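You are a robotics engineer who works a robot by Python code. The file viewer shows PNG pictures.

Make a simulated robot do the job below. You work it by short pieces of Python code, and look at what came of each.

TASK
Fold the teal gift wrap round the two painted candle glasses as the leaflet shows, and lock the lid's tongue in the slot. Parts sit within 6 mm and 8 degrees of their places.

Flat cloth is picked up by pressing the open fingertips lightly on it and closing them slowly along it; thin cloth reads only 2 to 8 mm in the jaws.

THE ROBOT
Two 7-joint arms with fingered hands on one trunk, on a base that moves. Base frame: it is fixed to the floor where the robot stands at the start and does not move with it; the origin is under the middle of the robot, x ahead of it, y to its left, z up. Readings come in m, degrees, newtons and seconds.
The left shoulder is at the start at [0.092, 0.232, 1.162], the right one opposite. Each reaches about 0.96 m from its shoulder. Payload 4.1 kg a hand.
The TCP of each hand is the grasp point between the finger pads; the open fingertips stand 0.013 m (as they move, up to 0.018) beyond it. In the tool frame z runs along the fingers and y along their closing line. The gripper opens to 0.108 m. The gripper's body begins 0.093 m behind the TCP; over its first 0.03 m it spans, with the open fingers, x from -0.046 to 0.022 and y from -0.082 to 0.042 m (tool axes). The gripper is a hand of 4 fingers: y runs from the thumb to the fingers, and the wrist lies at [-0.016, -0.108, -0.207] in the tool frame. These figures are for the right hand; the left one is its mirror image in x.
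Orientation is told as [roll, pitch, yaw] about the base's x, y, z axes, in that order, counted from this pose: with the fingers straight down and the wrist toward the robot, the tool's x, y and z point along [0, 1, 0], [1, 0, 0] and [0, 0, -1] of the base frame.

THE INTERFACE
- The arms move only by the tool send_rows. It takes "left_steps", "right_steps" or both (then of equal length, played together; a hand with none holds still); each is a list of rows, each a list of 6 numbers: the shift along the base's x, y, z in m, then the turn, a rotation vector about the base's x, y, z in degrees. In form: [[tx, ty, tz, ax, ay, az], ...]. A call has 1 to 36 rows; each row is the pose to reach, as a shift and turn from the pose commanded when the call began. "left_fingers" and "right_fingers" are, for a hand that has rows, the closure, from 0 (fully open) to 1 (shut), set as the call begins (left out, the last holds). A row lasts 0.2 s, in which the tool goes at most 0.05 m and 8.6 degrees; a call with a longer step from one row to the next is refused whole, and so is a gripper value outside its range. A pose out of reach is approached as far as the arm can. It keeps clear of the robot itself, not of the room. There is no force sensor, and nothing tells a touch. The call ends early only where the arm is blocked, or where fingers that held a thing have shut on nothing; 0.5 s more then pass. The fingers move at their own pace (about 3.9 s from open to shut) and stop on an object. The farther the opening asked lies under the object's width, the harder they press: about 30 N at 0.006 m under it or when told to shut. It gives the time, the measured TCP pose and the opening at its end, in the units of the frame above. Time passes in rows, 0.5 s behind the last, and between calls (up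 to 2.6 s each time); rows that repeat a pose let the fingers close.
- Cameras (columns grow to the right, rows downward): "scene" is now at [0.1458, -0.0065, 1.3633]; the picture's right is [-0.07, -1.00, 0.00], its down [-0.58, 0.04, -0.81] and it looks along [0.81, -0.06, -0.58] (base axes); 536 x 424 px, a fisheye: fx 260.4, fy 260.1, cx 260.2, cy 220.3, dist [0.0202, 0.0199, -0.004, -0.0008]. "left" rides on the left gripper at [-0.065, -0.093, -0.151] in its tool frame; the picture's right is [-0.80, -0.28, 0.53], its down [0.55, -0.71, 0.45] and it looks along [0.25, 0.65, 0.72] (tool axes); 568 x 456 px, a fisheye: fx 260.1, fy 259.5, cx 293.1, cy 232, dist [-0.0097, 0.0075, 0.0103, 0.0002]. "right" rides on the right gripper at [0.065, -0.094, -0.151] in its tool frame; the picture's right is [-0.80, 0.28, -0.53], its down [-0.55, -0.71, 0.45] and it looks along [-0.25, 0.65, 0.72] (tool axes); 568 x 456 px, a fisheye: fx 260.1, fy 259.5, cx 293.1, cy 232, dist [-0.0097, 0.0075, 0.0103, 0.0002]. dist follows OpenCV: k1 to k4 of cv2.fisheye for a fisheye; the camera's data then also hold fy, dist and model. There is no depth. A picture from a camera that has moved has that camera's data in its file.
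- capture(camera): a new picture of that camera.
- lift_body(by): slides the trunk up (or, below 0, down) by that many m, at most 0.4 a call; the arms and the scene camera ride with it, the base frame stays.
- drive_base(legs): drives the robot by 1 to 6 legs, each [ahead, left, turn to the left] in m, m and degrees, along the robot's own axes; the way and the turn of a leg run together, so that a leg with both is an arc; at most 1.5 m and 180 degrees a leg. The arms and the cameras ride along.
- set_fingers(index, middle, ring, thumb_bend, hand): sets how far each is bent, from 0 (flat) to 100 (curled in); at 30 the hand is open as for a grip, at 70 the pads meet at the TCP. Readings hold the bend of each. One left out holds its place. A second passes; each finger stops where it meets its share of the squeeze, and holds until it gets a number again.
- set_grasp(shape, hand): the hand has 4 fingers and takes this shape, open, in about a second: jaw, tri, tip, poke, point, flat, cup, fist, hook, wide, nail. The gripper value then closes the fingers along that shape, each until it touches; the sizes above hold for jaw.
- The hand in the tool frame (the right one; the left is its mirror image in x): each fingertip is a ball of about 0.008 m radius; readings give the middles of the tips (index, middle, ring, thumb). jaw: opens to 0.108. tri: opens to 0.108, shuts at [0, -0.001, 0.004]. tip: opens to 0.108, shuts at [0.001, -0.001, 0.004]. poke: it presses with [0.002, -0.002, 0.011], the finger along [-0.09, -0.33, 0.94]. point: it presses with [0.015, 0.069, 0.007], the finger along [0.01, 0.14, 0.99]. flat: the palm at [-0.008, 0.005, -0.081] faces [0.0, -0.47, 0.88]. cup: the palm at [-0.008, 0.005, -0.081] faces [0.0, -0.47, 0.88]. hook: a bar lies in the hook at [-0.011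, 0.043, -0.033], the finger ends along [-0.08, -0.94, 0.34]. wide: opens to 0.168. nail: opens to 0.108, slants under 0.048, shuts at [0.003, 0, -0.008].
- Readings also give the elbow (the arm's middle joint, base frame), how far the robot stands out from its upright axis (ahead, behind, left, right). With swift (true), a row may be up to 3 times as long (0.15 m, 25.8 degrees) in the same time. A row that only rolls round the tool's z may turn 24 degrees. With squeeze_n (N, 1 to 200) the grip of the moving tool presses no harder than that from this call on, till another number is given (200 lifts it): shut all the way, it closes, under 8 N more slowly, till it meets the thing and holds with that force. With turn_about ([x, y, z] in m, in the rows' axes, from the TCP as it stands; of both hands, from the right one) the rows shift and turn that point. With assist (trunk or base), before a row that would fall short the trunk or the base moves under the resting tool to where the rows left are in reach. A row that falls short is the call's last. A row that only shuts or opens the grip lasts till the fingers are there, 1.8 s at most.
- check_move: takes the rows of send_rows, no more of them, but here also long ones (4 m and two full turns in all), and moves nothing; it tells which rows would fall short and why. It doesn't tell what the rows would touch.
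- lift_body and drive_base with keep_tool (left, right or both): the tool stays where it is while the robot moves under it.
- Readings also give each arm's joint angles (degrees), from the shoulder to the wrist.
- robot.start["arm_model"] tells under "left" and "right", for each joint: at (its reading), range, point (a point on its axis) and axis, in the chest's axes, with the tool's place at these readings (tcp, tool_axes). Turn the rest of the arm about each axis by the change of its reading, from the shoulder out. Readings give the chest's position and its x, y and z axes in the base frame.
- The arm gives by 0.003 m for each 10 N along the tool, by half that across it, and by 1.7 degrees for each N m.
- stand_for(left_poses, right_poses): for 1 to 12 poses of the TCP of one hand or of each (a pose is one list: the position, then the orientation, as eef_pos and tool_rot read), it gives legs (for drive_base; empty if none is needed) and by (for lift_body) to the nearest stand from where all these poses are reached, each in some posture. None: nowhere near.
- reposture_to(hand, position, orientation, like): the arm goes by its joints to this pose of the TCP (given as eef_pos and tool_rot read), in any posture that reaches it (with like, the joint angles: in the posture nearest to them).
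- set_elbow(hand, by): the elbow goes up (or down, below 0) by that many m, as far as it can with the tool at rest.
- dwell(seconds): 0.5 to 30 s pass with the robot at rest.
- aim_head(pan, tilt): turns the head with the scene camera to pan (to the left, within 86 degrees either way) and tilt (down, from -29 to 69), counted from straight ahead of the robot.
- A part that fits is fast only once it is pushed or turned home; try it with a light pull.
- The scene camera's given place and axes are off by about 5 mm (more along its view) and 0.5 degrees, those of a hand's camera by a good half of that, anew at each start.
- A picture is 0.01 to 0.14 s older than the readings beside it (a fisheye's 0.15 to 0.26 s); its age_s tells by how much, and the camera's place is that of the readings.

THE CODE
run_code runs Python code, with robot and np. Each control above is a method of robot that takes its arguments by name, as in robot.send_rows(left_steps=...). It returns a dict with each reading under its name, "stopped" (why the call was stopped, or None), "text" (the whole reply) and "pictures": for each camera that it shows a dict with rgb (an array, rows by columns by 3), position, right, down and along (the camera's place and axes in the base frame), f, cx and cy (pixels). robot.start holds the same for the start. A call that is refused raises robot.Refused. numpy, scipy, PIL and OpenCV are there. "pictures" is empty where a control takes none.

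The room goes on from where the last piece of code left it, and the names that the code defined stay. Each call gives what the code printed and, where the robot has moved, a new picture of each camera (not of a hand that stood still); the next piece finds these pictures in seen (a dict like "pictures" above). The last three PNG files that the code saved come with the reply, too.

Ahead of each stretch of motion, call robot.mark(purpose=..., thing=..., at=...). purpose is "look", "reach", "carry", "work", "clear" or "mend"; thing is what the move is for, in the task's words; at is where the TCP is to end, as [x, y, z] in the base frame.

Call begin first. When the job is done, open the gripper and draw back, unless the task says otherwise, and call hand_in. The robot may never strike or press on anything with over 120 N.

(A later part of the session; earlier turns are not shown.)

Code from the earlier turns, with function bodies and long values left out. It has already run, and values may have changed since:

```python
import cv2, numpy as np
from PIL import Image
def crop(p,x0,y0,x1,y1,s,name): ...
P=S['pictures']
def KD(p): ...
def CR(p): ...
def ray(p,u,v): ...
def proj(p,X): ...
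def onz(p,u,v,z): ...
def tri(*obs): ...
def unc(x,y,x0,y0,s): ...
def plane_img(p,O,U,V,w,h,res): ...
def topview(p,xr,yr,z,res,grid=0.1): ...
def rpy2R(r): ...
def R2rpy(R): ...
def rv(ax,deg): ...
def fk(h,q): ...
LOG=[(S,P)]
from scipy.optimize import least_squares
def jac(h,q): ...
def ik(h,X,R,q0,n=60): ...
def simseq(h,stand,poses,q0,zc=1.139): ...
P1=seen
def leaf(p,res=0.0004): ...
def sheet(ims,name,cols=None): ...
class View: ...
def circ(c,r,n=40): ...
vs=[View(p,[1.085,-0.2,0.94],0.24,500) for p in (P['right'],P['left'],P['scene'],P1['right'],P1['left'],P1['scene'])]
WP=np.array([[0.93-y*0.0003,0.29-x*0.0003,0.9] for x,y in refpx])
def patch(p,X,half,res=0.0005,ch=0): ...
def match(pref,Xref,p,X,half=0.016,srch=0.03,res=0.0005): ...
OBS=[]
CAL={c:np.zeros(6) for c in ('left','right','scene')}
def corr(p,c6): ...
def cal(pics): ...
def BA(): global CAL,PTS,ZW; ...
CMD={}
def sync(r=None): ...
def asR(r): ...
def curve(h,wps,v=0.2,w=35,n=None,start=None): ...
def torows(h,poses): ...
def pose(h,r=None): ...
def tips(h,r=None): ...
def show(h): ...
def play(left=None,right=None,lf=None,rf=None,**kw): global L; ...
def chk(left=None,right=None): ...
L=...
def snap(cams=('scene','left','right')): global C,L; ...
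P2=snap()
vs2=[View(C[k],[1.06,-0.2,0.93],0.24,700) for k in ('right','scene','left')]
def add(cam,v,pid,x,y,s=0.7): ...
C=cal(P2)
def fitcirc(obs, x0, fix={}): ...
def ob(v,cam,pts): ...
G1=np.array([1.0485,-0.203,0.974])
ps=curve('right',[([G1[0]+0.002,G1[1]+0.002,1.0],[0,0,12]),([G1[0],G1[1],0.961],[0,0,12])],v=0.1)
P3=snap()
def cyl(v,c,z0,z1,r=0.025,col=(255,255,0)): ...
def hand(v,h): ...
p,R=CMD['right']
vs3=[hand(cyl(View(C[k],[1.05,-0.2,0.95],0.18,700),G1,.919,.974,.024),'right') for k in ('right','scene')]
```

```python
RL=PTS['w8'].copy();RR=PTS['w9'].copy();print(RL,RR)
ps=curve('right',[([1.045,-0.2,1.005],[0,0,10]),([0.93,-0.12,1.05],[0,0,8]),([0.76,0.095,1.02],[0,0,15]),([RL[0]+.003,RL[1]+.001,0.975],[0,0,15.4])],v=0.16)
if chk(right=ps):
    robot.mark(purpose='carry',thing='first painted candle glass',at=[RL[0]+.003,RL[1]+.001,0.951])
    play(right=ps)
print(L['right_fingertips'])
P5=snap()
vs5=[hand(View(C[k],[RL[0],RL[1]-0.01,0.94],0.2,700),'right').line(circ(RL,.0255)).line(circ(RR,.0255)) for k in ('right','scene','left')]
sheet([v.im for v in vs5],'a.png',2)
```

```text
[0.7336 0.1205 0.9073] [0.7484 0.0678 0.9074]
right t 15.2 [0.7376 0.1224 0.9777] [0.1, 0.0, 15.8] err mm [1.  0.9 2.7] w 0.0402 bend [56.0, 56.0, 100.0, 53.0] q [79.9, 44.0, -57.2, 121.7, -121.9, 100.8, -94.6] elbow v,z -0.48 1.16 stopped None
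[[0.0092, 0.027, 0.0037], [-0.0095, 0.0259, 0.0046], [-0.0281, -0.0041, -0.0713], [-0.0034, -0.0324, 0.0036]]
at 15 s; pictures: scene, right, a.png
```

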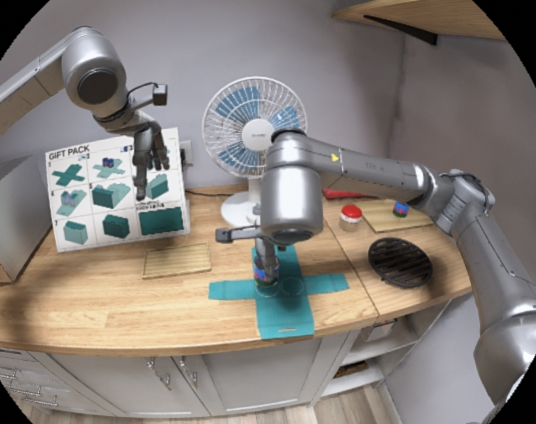

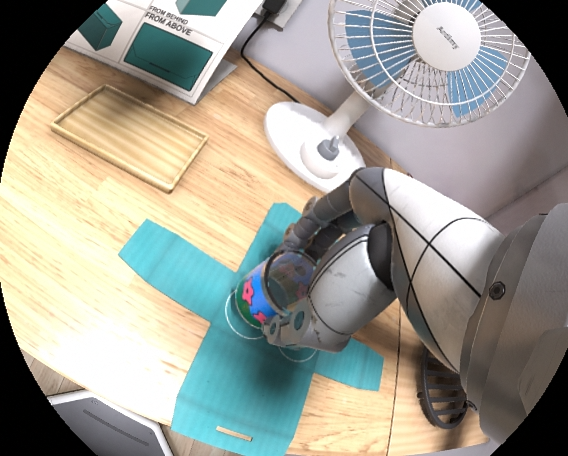

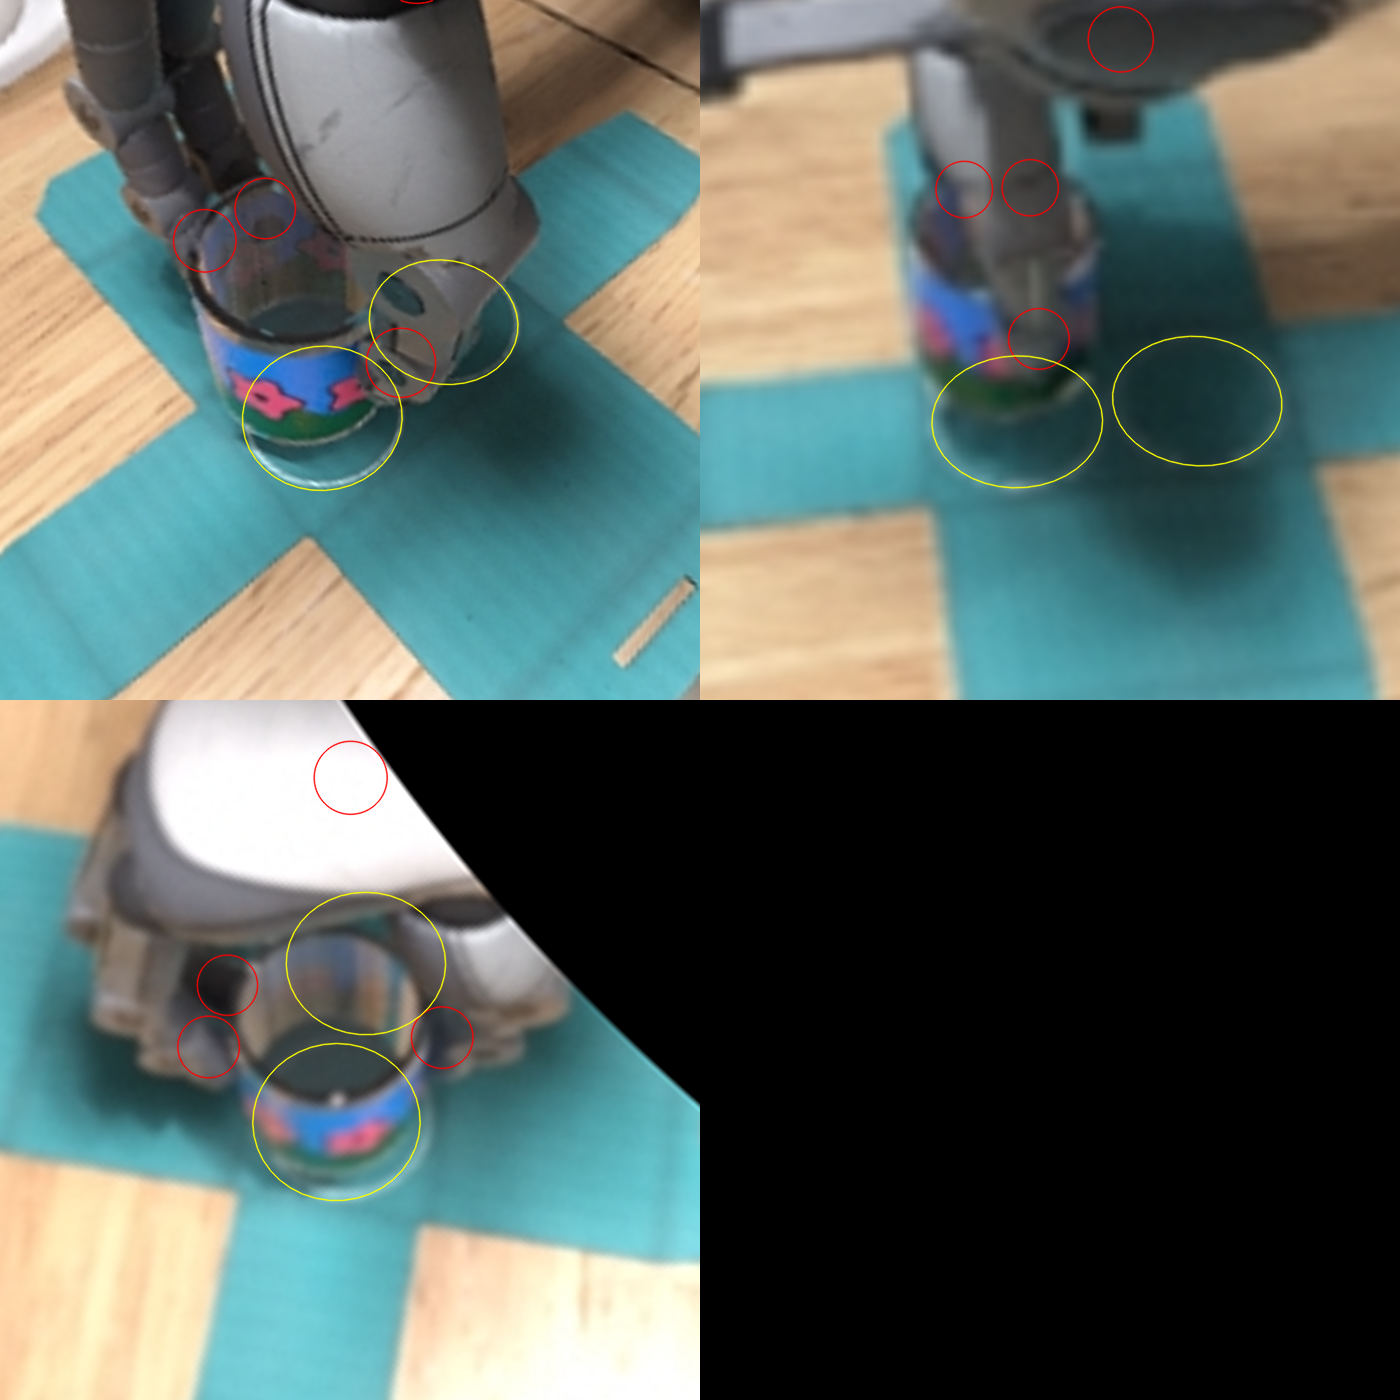

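```python
for r,pp in LOG: print(r['time_s'],r['left_eef_pos'],r['left_tool_rot'],pp['left']['position'],pp['left']['along'],r['chest position'],r['robot x, y, heading'])
ref=corr(P1['right'],CAL['right'])
WPc=np.array([onz(ref,*proj(P1['right'],X),ZW) for X in WP])
def addwrap(PP,cam,ks,thr=0.93):
    p=corr(PP[cam],CAL[cam]);ref=corr(P1['right'],CAL['right'])
    for k in ks:
        X=onz(ref,*proj(P1['right'],WP[k]),ZW);Y,mx=match(ref,X,p,X,0.012,0.008)
        if mx>thr: OBS.append((cam,PP[cam],'w%d'%k,*proj(p,Y),0.3));print(cam,k,np.round((Y-X)*1000,1),round(mx,2))
addwrap(P5,'right',[0,2,3,4,5,7,10,12],0.85);addwrap(P5,'left',[0,3,4,5,11,12,13]);addwrap(P5,'scene',[0,1,2,3,4,5,6,7])
OBS.append(('right',P5['right'],'lbr',194,104,1));OBS.append(('right',P3['right'],'board',165,326,.7));OBS.append(('right',P3['right'],'board3',229,177,.7))
BA();print({k:v for k,v in PTS.items() if k[0] in 'b' or k in('w8','w9')})
C=cal(P5)
Image.fromarray(leaf(P5['right'])).save('b.png')
```

```text
0.0 [0.574, 0.1648, 1.1543] [-0.1, 0.0, 0.1] [0.4801 0.1008 1.3044] [ 0.6484  0.25   -0.7191] [0.0052, -0.0011, 1.1392] [-0.0018, 0.0018, 0.3]
2.4 [0.7416, 0.3381, 1.1531] [0.1, 0.2, 15.1] [0.6696 0.2517 1.3041] [ 0.5596  0.4101 -0.7202] [0.2345, 0.0305, 1.138] [0.2273, 0.0304, 15.4]
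6.6 [0.7418, 0.3377, 1.1544] [0.1, 0.1, 15.1] [0.6679 0.2506 1.3051] [ 0.5606  0.4076 -0.7208] [0.2357, 0.0311, 1.1382] [0.2272, 0.0304, 15.4]
8.5 [0.7418, 0.3372, 1.1545] [0.1, 0.1, 15.1] [0.6678 0.2502 1.3052] [ 0.5609  0.4077 -0.7206] [0.2355, 0.0307, 1.1382] [0.2272, 0.0304, 15.4]
10.4 [0.7419, 0.3374, 1.1544] [0.1, 0.1, 15.1] [0.668  0.2503 1.3051] [ 0.5607  0.4077 -0.7207] [0.2356, 0.0307, 1.1381] [0.2272, 0.0304, 15.4]
15.2 [0.7402, 0.3393, 1.1539] [0.0, 0.1, 15.1] [0.667  0.252  1.3049] [ 0.5617  0.4068 -0.7204] [0.2351, 0.0318, 1.1384] [0.2272, 0.0304, 15.4]
right 0 [0.5 0.6 0. ] 0.97
right 2 [ 0.7 -1.2  0. ] 0.99
right 3 [ 0.2 -0.2  0. ] 0.99
right 4 [0.8 0.3 0. ] 1.0
right 5 [0.1 0.1 0. ] 1.0
right 7 [ 1.2 -1.8  0. ] 0.99
right 10 [-0.5  2.8  0. ] 0.98
right 12 [0.8 0.3 0. ] 1.0
left 0 [-3.  -2.1  0. ] 0.97
left 3 [-2.4 -1.4  0. ] 1.0
left 4 [-2.6 -1.4  0. ] 1.0
left 5 [-2.  -1.5  0. ] 1.0
left 11 [-1.3 -1.9  0. ] 1.0
left 12 [-1.9 -1.5  0. ] 1.0
left 13 [-1.4 -2.5  0. ] 1.0
scene 1 [ 0.  -1.1  0. ] 0.95
scene 2 [-1.  -0.9  0. ] 0.97
scene 3 [-0.9 -0.6  0. ] 0.99
scene 4 [-0.4  0.8  0. ] 0.99
scene 5 [-1.7  0.4  0. ] 0.99
scene 7 [-0.6 -1.9  0. ] 0.99
rms 0.5713489467001688 zw 0.9084793436753232 0.0016724193784532291
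left [-1.1839  0.5629 -0.0122] [-0.0119  0.1962 -0.0915] [1.4351 1.4382 1.373 ]
right [ 1.5838 -2.2062  0.9677] [ 0.1489 -0.1951  0.2373] [1.4443 1.4644 1.3976]
scene [-2.8131  7.7782  3.6943] [-0.0266  0.0473  0.0921] [1.8863 2.2307 1.5105]
{'board': array([ 0.9762, -0.155 ,  0.9178]), 'board2': array([ 1.0586, -0.3791,  0.9195]), 'board3': array([ 1.1233, -0.0992,  0.9201]), 'w8': array([0.7336, 0.1206, 0.9088]), 'w9': array([0.7484, 0.0681, 0.9089])}
at 15 s; pictures: b.png
```

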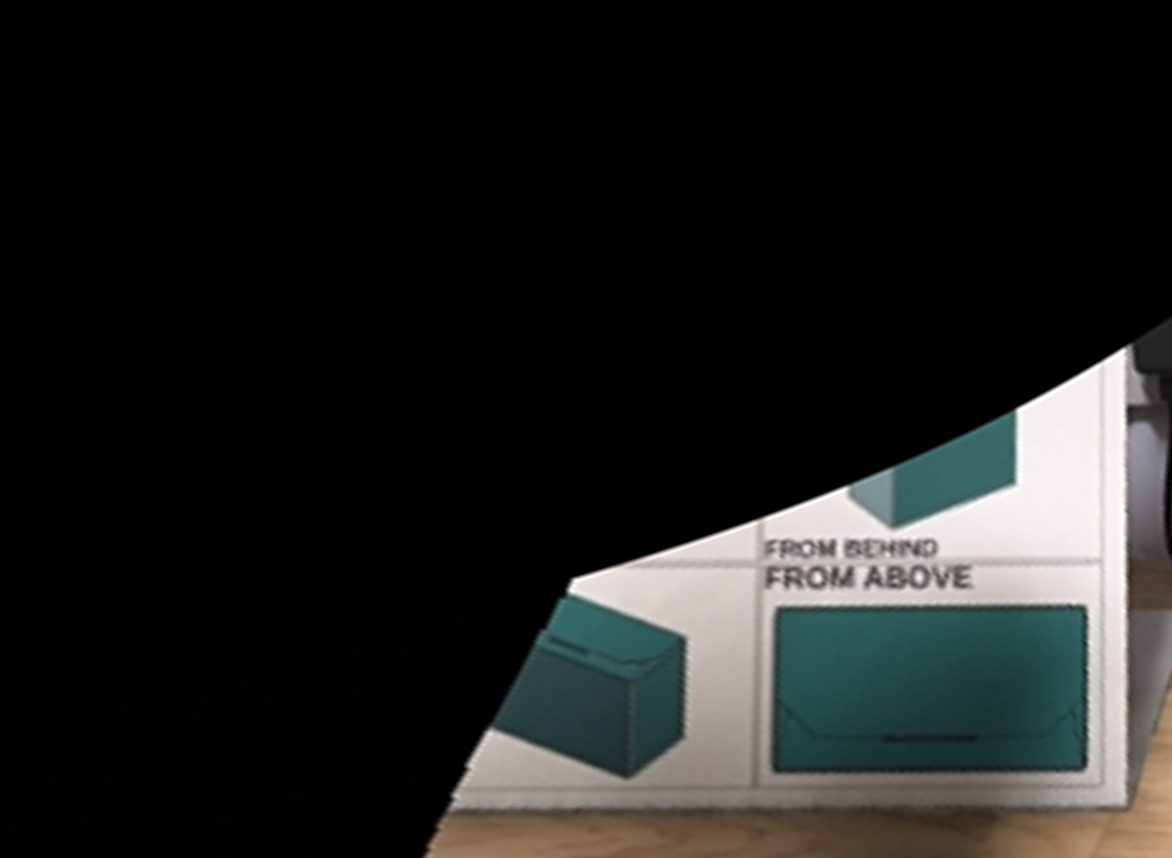

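```python
rim=ob(vs5[0],'right',[(187,268),(196,300),(225,330),(270,345),(310,343),(350,328),(195,225),(225,193),(262,180)])
bot=ob(vs5[0],'right',[(222,405),(250,434),(292,446),(335,438),(366,415)])
for r_ in (0.023,0.0235,0.024,0.0245): print(r_,fitcirc(rim,[.735,.122,.99,r_],{3:(r_,1e-5)}))
for z in (0.930,0.933,0.936): print(fitcirc(bot,[.735,.122,z,.023],{2:(z,1e-5),3:(.023,.0005)}))
print(fitcirc(ob(vs5[0],'right',[(246,432),(262,463),(290,481),(322,486),(360,478),(390,452),(400,425)]),[.735,.122,ZW,.025],{2:(ZW,1e-5),3:(.025,.0003)}))
print(fitcirc(ob(vs5[2],'left',[(238,322),(255,375),(295,403),(340,409),(390,390),(422,345),(420,290),(380,243),(325,230),(265,255)]),[.735,.122,.99,.0235],{2:(.989,1e-5)}))
print(fitcirc(ob(vs5[2],'left',[(272,460),(305,488),(345,496),(390,485),(420,455),(430,420)]),[.735,.122,ZW,.025],{2:(ZW,1e-5),3:(.025,.0003)}))
```

```text
0.023 [0.7309 0.1263 0.9966 0.023 ]
0.0235 [0.733  0.1255 0.9938 0.0235]
0.024 [0.7352 0.1248 0.9909 0.024 ]
0.0245 [0.7373 0.1241 0.9881 0.0245]
[0.7385 0.1256 0.93   0.0235]
[0.7372 0.1259 0.933  0.0234]
[0.7359 0.1263 0.936  0.0233]
[0.7338 0.1206 0.9085 0.025 ]
[0.7337 0.1242 0.989  0.0242]
[0.7323 0.1197 0.9085 0.0253]
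at 15 s; pictures: none, as the robot has not moved
```

```python
p,R=CMD['right']
play(right=curve('right',[(p+[-0.0025,-0.004,-0.016],None),(p+[-0.0025,-0.004,-0.026],None)],v=0.04))
print(L['right_fingertips'])
P6=snap()
vs6=[hand(View(C[k],[RL[0],RL[1]-0.01,0.93],0.14,700),'right') for k in ('right','scene','left')]
sheet([v.im for v in vs6],'a.png',2)
```

```text
right t 16.7 [0.7344 0.1179 0.9529] [0.1, 0.0, 15.8] err mm [0.3 0.4 3.9] w 0.0404 bend [56.0, 56.0, 100.0, 53.0] q [77.8, 44.0, -59.1, 123.2, -124.5, 99.8, -93.3] elbow v,z -0.49 1.14 stopped None
[[0.0092, 0.027, 0.0037], [-0.0095, 0.0259, 0.0046], [-0.0281, -0.0041, -0.0713], [-0.0034, -0.0324, 0.0036]]
at 17 s; pictures: scene, right, a.png
```

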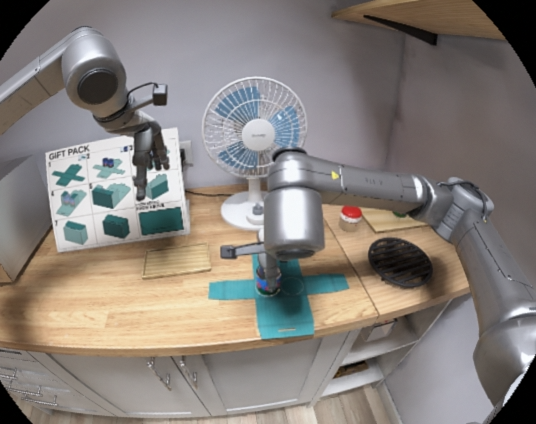

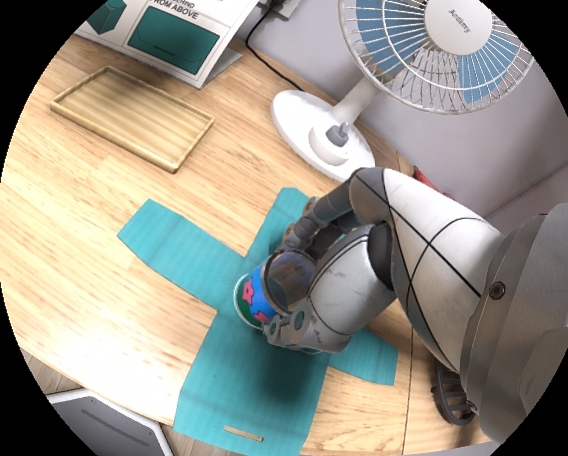

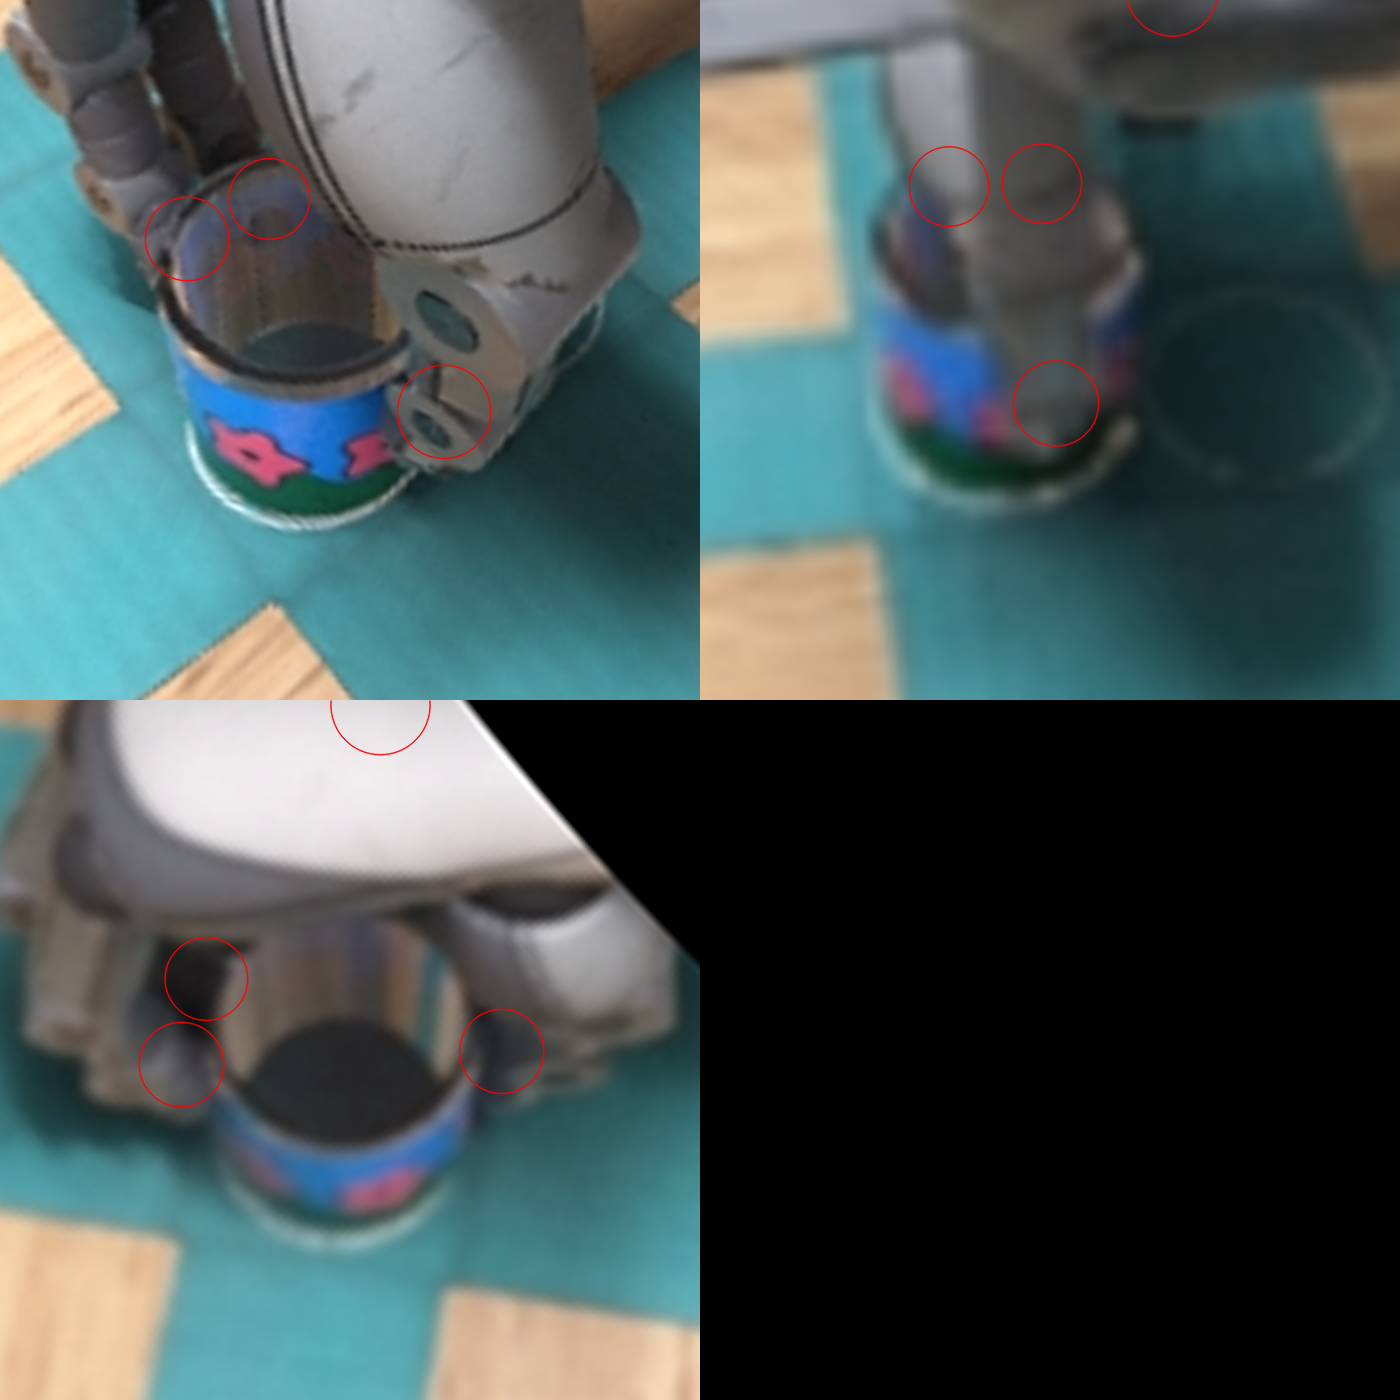

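```python
G2=np.array([1.0795,-0.254,0.974])
p,R=CMD['right']
robot.mark(purpose='clear',thing='first painted candle glass',at=list(p+[0,0,0.06]))
play(right=[(p,R)]*3+curve('right',[(p+[0.003,-0.003,0.055],None)],v=0.12),rf=0.25)
ps=curve('right',[([0.80,0.02,1.05],[0,0,5]),([1.02,-0.21,1.05],[0,0,-25]),([G2[0],G2[1],1.0],[0,0,-30])],v=0.18)
if chk(right=ps):
    robot.mark(purpose='reach',thing='second painted candle glass',at=[G2[0],G2[1],0.962])
    play(right=ps)
print(L['stands out'])
P7=snap()
vs7=[hand(cyl(View(C[k],[1.08,-0.25,0.96],0.18,700),G2,.919,.975,.024),'right') for k in ('right','scene')]+[View(C[k],[RL[0],RL[1]-0.01,0.93],0.14,700) for k in ('scene','left')]
sheet([v.im for v in vs7],'a.png',2)
```

```text
right t 19.8 [0.7359 0.1134 1.0062] [0.1, 0.0, 15.8] err mm [-1.2 -1.1  2.2] w 0.0842 bend [40.0, 40.0, 95.0, 38.0] q [83.8, 46.8, -58.0, 122.1, -117.4, 99.6, -94.0] elbow v,z -0.49 1.19 stopped None
right t 24.3 [ 1.0788 -0.2554  1.0007] [0.0, 0.0, -29.9] err mm [-0.7 -1.4  0.7] w 0.0842 bend [40.0, 40.0, 95.0, 38.0] q [73.1, 69.9, -56.9, 67.3, -121.3, 79.9, -122.0] elbow v,z -0.61 1.19 stopped None
[0.807, 0.289, 0.557, 0.597]
at 24 s; pictures: scene, right, a.png
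```

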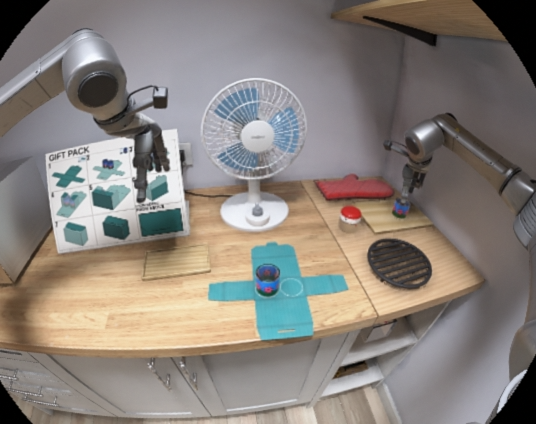

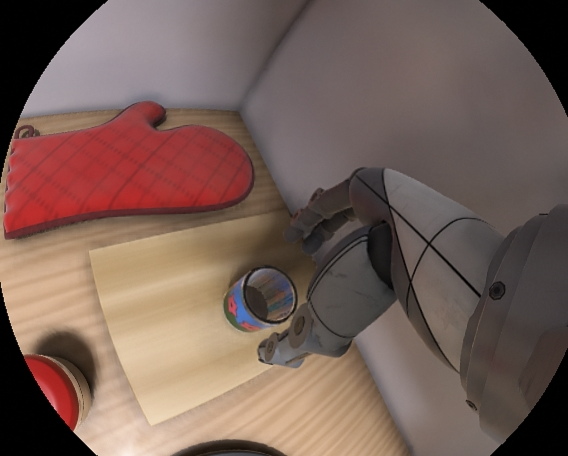

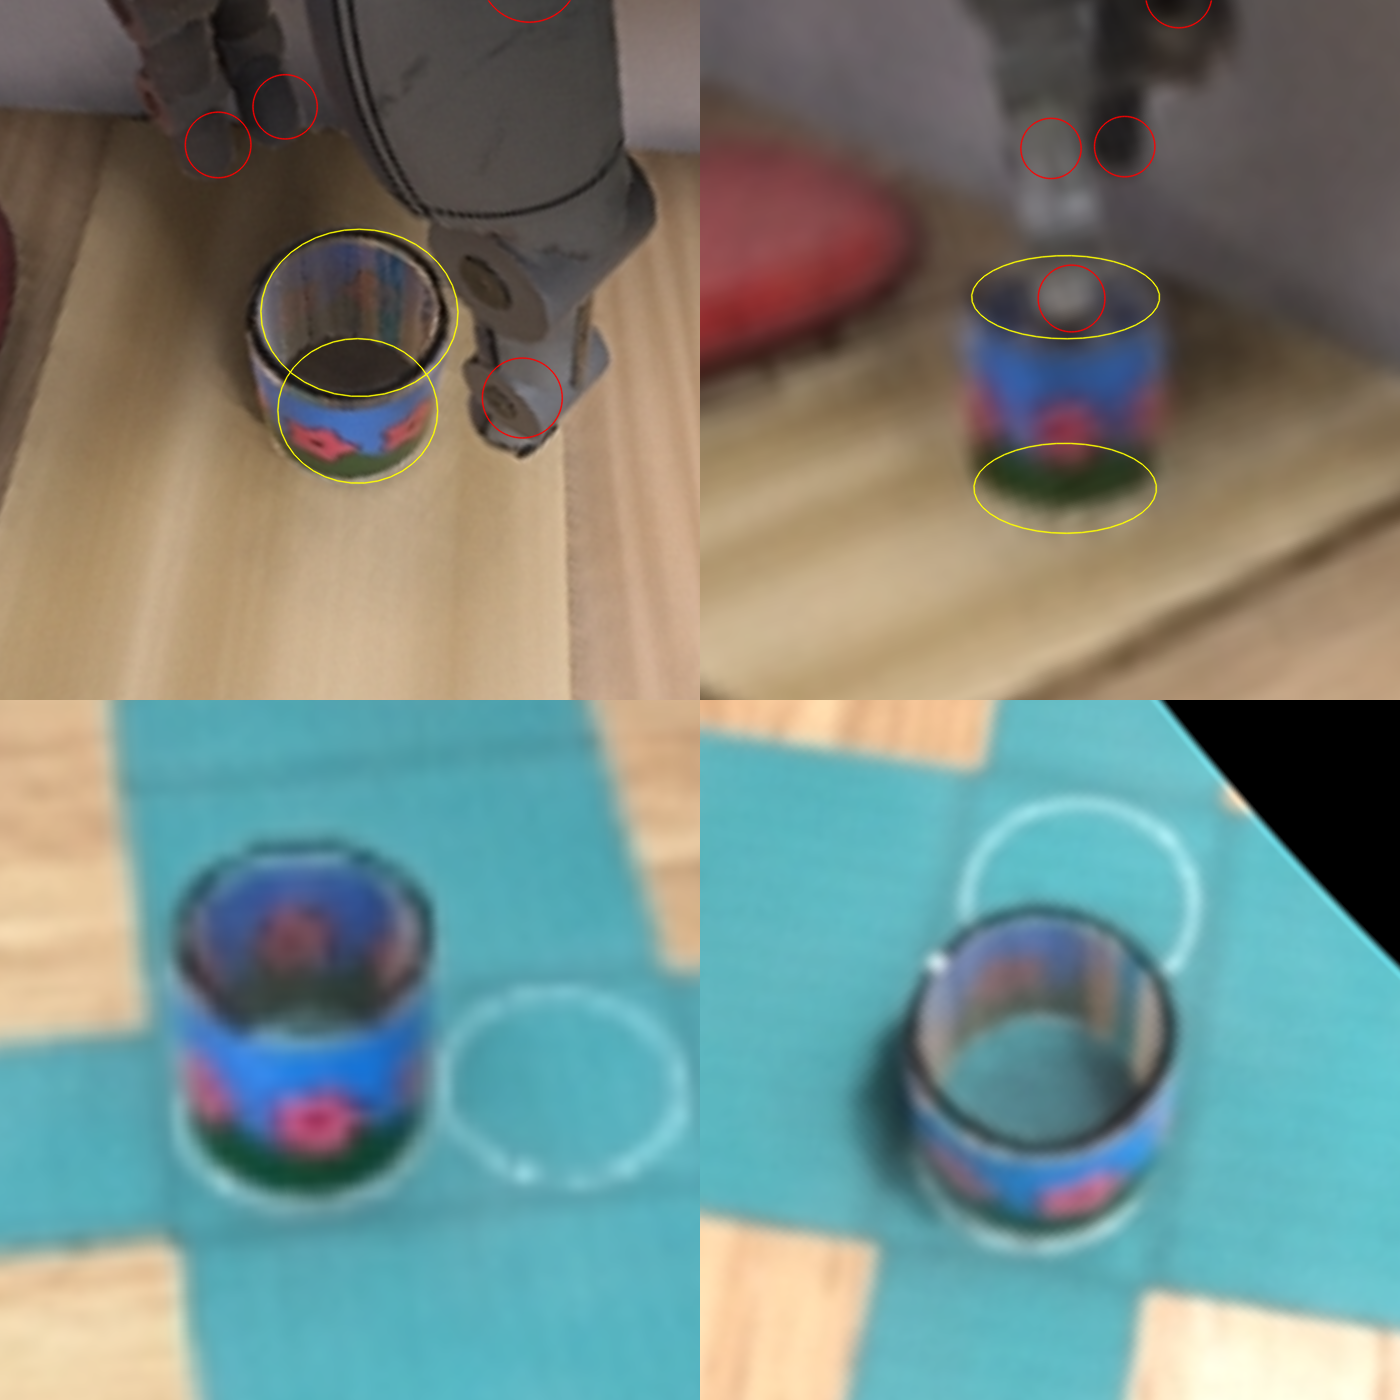

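```python
play(right=curve('right',[([G2[0]+0.0015,G2[1]+0.0005,0.962],None)],v=0.08))
play(right=[CMD['right']]*6,rf=1,squeeze_n=10)
zg=L['right_eef_pos'][2];print(L['right_fingertips'])
if 0.038<L['right_width']<0.05:
    ps=curve('right',[([1.075,-0.25,1.005],[0,0,-28]),([0.93,-0.15,1.05],[0,0,-5]),([0.775,0.035,1.02],[0,0,14]),([RR[0]+.003,RR[1]-.005,0.975],[0,0,15.4])],v=0.16)
    if chk(right=ps):
        robot.mark(purpose='carry',thing='second painted candle glass',at=[RR[0]+.001,RR[1]-.003,0.951])
        play(right=ps)
print(L['right_fingertips'])
P8=snap()
vs8=[hand(View(C[k],[RR[0],RR[1],0.94],0.16,700),'right') for k in ('right','scene','left')]
sheet([v.im for v in vs8],'a.png',2)
```

```text
right t 25.6 [ 1.0798 -0.2523  0.963 ] [0.0, 0.0, -29.9] err mm [-1.2  1.2  1. ] w 0.0842 bend [40.0, 40.0, 95.0, 38.0] q [70.1, 69.0, -57.8, 67.9, -122.4, 76.9, -119.7] elbow v,z -0.61 1.17 stopped None
right t 29.3 [ 1.0798 -0.2524  0.9629] [0.0, 0.0, -29.9] err mm [-1.2  1.1  0.9] w 0.039 bend [59.0, 59.0, 100.0, 51.0] q [70.1, 69.1, -57.8, 68.0, -122.4, 76.9, -119.6] elbow v,z -0.61 1.17 stopped None
[[0.0084, 0.0215, 0.0043], [-0.0098, 0.0222, 0.0043], [-0.0274, -0.0037, -0.0719], [-0.004, -0.0371, 0.0024]]
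right t 34.2 [0.7505 0.0625 0.9782] [0.4, 0.1, 15.3] err mm [-0.9 -0.3  3.2] w 0.0391 bend [60.0, 59.0, 100.0, 55.0] q [78.3, 55.2, -58.3, 126.4, -119.2, 94.4, -96.7] elbow v,z -0.54 1.18 stopped None
[[0.0084, 0.0215, 0.0043], [-0.0091, 0.0232, 0.0044], [-0.0274, -0.0037, -0.0719], [-0.004, -0.0371, 0.0024]]
at 34 s; pictures: scene, right, a.png
```

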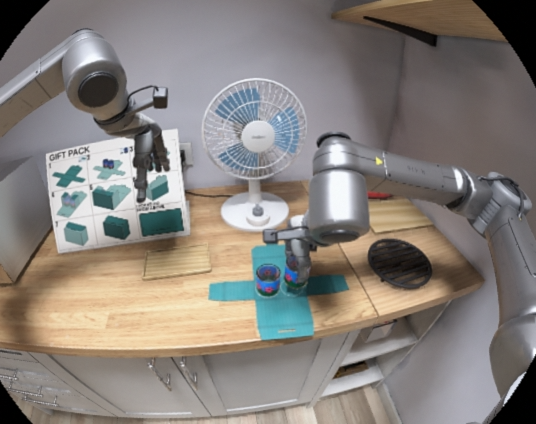

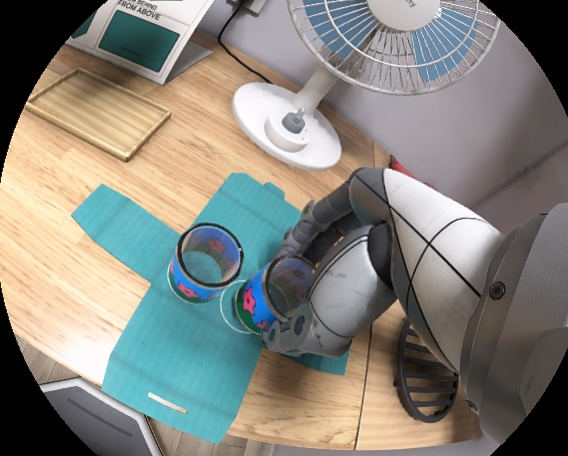

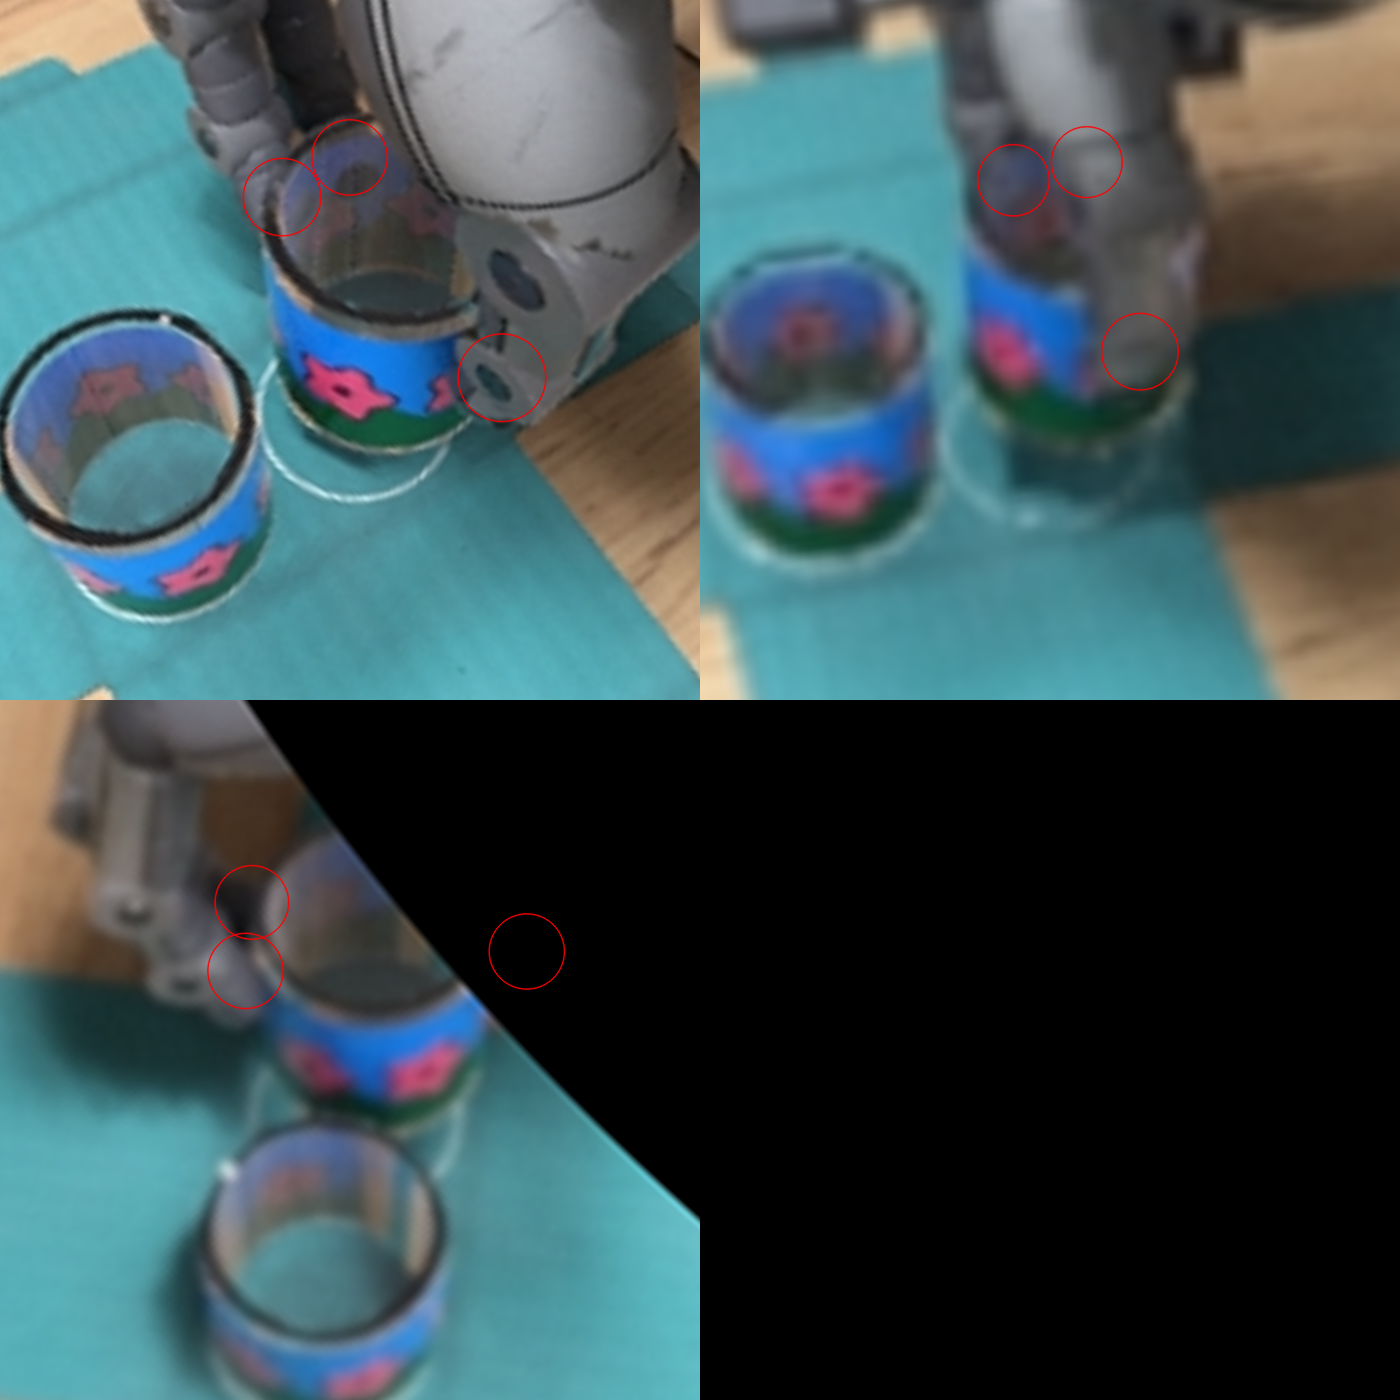

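```python
b=fitcirc(ob(vs8[0],'right',[(287,403),(315,432),(350,448),(390,453),(430,444),(465,422)]),[.745,.06,.9335,.023],{2:(.9335,1e-5),3:(.0234,.0003)})
g=fitcirc(ob(vs8[0],'right',[(275,362),(260,415),(272,458),(310,490),(360,499),(410,484),(445,448)]),[.745,.06,ZW,.025],{2:(ZW,1e-5),3:(.025,.0003)})
r1=fitcirc(ob(vs8[0],'right',[(0,420),(30,355),(90,316),(150,309),(215,335),(255,390),(255,445),(215,505),(150,542),(90,548),(30,520)]),[.735,.12,.965,.024],{3:(.024,.0003)})
print(b,g,r1);d=g[:2]-b[:2];print(d)
p,R=CMD['right']
if np.linalg.norm(d)<0.012:
    play(right=curve('right',[(p+[d[0],d[1],-0.016],None),(p+[d[0],d[1],-0.0265],None)],v=0.04))
P9=snap()
vs9=[View(C[k],[RR[0],RR[1]+.01,0.93],0.16,700) for k in ('right','scene')]
sheet([v.im for v in vs9],'a.png',2)
```

```text
[0.7467 0.0606 0.9335 0.0236] [0.7485 0.0663 0.9085 0.025 ] [0.7296 0.1163 0.971  0.024 ]
[0.0018 0.0056]
right t 35.7 [0.7523 0.0681 0.9525] [0.4, 0.0, 15.3] err mm [-0.8 -0.4  4. ] w 0.0396 bend [60.0, 59.0, 100.0, 55.0] q [76.4, 53.8, -60.3, 126.0, -122.8, 93.3, -96.0] elbow v,z -0.54 1.16 stopped None
at 36 s; pictures: scene, right, a.png
```

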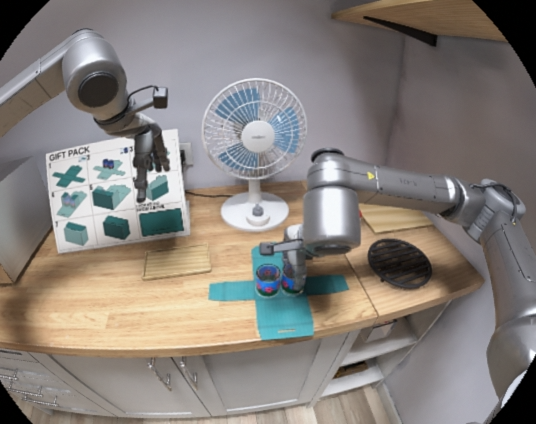

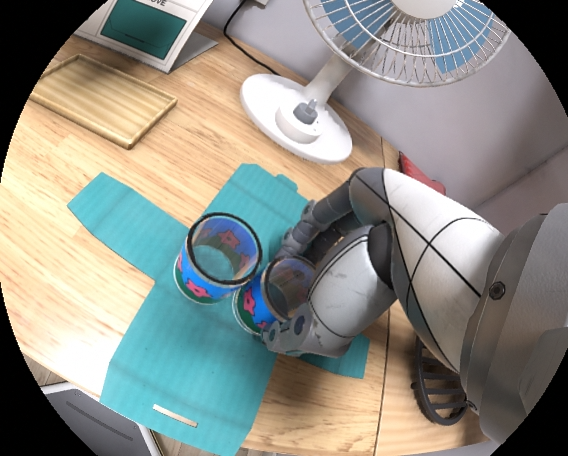

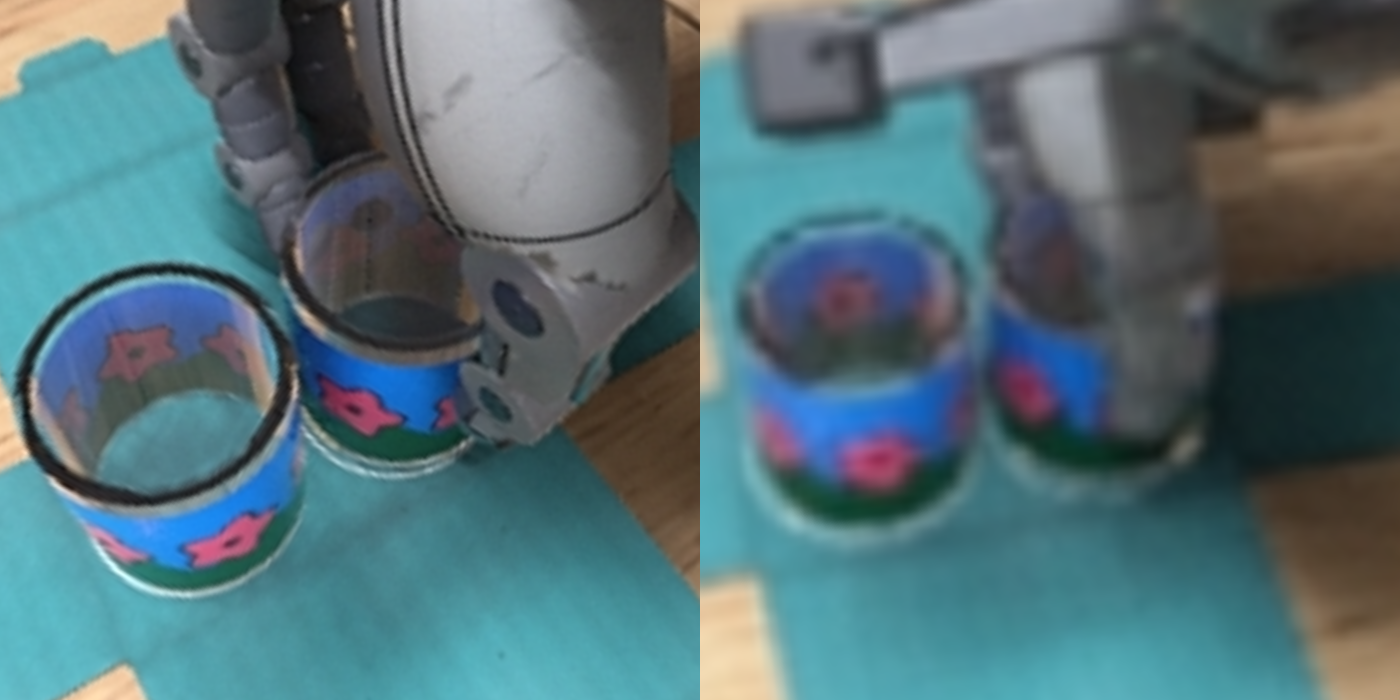

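```python
def setW(O,yaw):
    global WO,WY,WR
    WO=np.array(O,float);WY=yaw;WR=rv([0,0,1],yaw)
dv=(PTS['w4']+PTS['w5']-PTS['w6']-PTS['w7']);yw=np.degrees(np.arctan2(-dv[0],dv[1]))
O=np.mean([PTS['w%d'%i] for i in range(10)],0);O[2]=0.9075;setW(O,yw);print(WO,WY)
def W(a,b=None,z=None):
    v=np.array(a,float) if b is None else np.array([a,b,z],float)
    return WO+v@WR.T
def toW(X): return (np.array(X)-WO)@WR
print({k:np.round(toW(v)*1000,1) for k,v in PTS.items() if k[0]=='w'})
p,R=CMD['right'];p=p+[-0.0005,0,-0.0015]
play(right=[(p,R)])
robot.mark(purpose='clear',thing='second painted candle glass',at=list(p+[0,0,0.05]))
play(right=[(p,R)]*3+curve('right',[(p+[0.002,-0.008,0.035],None),(W(0,-0.10,0.085),None),(W(0,-0.148,0.05),[0,0,WY])],v=0.12),rf=0.25)
robot.mark(purpose='reach',thing='right end flap of the gift wrap',at=list(W(0,-0.148,0.005)))
L=robot.set_grasp(shape='nail',hand='right');print(L['right_fingertips'])
play(right=curve('right',[(W(0,-0.148,0.025),None)],n=9),rf=0.55)
print(L['right_fingertips'])
P10=snap()
vs=[hand(View(C[k],W(0,-0.148,0.02),0.14,700),'right') for k in ('right','scene')]+[View(C[k],W(0,0,0.02),0.16,700) for k in ('right','scene')]
sheet([v.im for v in vs],'a.png',2)
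```

```text
[0.7409 0.0944 0.9075] 15.396190817864612
{'w0': array([27.6, 56.6,  1.2]), 'w1': array([ 28.3, -56.1,   1.1]), 'w10': array([-109.6,    1.5,   -1. ]), 'w11': array([152.7,   0.5,   0.9]), 'w12': array([138.3,  48.8,   0.9]), 'w13': array([139. , -48.2,   1.1]), 'w2': array([-28.1, -56.5,   1.2]), 'w3': array([-28.2,  55.7,   0.5]), 'w4': array([ 22.2, 155.9,   1.3]), 'w5': array([-22.1, 156.1,   0.4]), 'w6': array([  22.8, -155.7,    1.2]), 'w7': array([ -22.7, -155.7,    1.1]), 'w8': array([-0. , 27.2,  1.3]), 'w9': array([  0.2, -27.4,   1.4])}
right t 36.4 [0.7518 0.0682 0.9522] [0.4, 0.0, 15.3] err mm [-0.8 -0.3  5.2] w 0.0394 bend [60.0, 59.0, 100.0, 55.0] q [76.4, 53.7, -60.4, 126.1, -122.9, 93.4, -95.8] elbow v,z -0.54 1.16 stopped None
right t 41.0 [ 0.7794 -0.0484  0.9619] [-0.1, 0.1, 15.3] err mm [-0.8 -0.2  4.4] w 0.082 bend [40.0, 40.0, 95.0, 40.0] q [68.4, 75.6, -55.5, 130.0, -117.3, 80.4, -108.7] elbow v,z -0.63 1.18 stopped None
[[0.0012, 0.0609, 0.0029], [-0.0093, -0.0044, -0.0474], [-0.027, -0.0067, -0.0605], [-0.007, -0.0611, 0.0025]]
right t 44.1 [ 0.7793 -0.0484  0.9352] [0.0, 0.1, 15.3] err mm [-0.9 -0.2  2.7] w 0.0487 bend [57.0, 93.0, 95.0, 30.0] q [65.8, 74.4, -56.9, 130.3, -121.2, 79.3, -107.4] elbow v,z -0.63 1.17 stopped None
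[[-0.0008, 0.0325, -0.0076], [-0.0106, -0.004, -0.0508], [-0.0273, -0.0082, -0.0594], [-0.0032, -0.0332, -0.0095]]
at 44 s; pictures: scene, right, a.png
```

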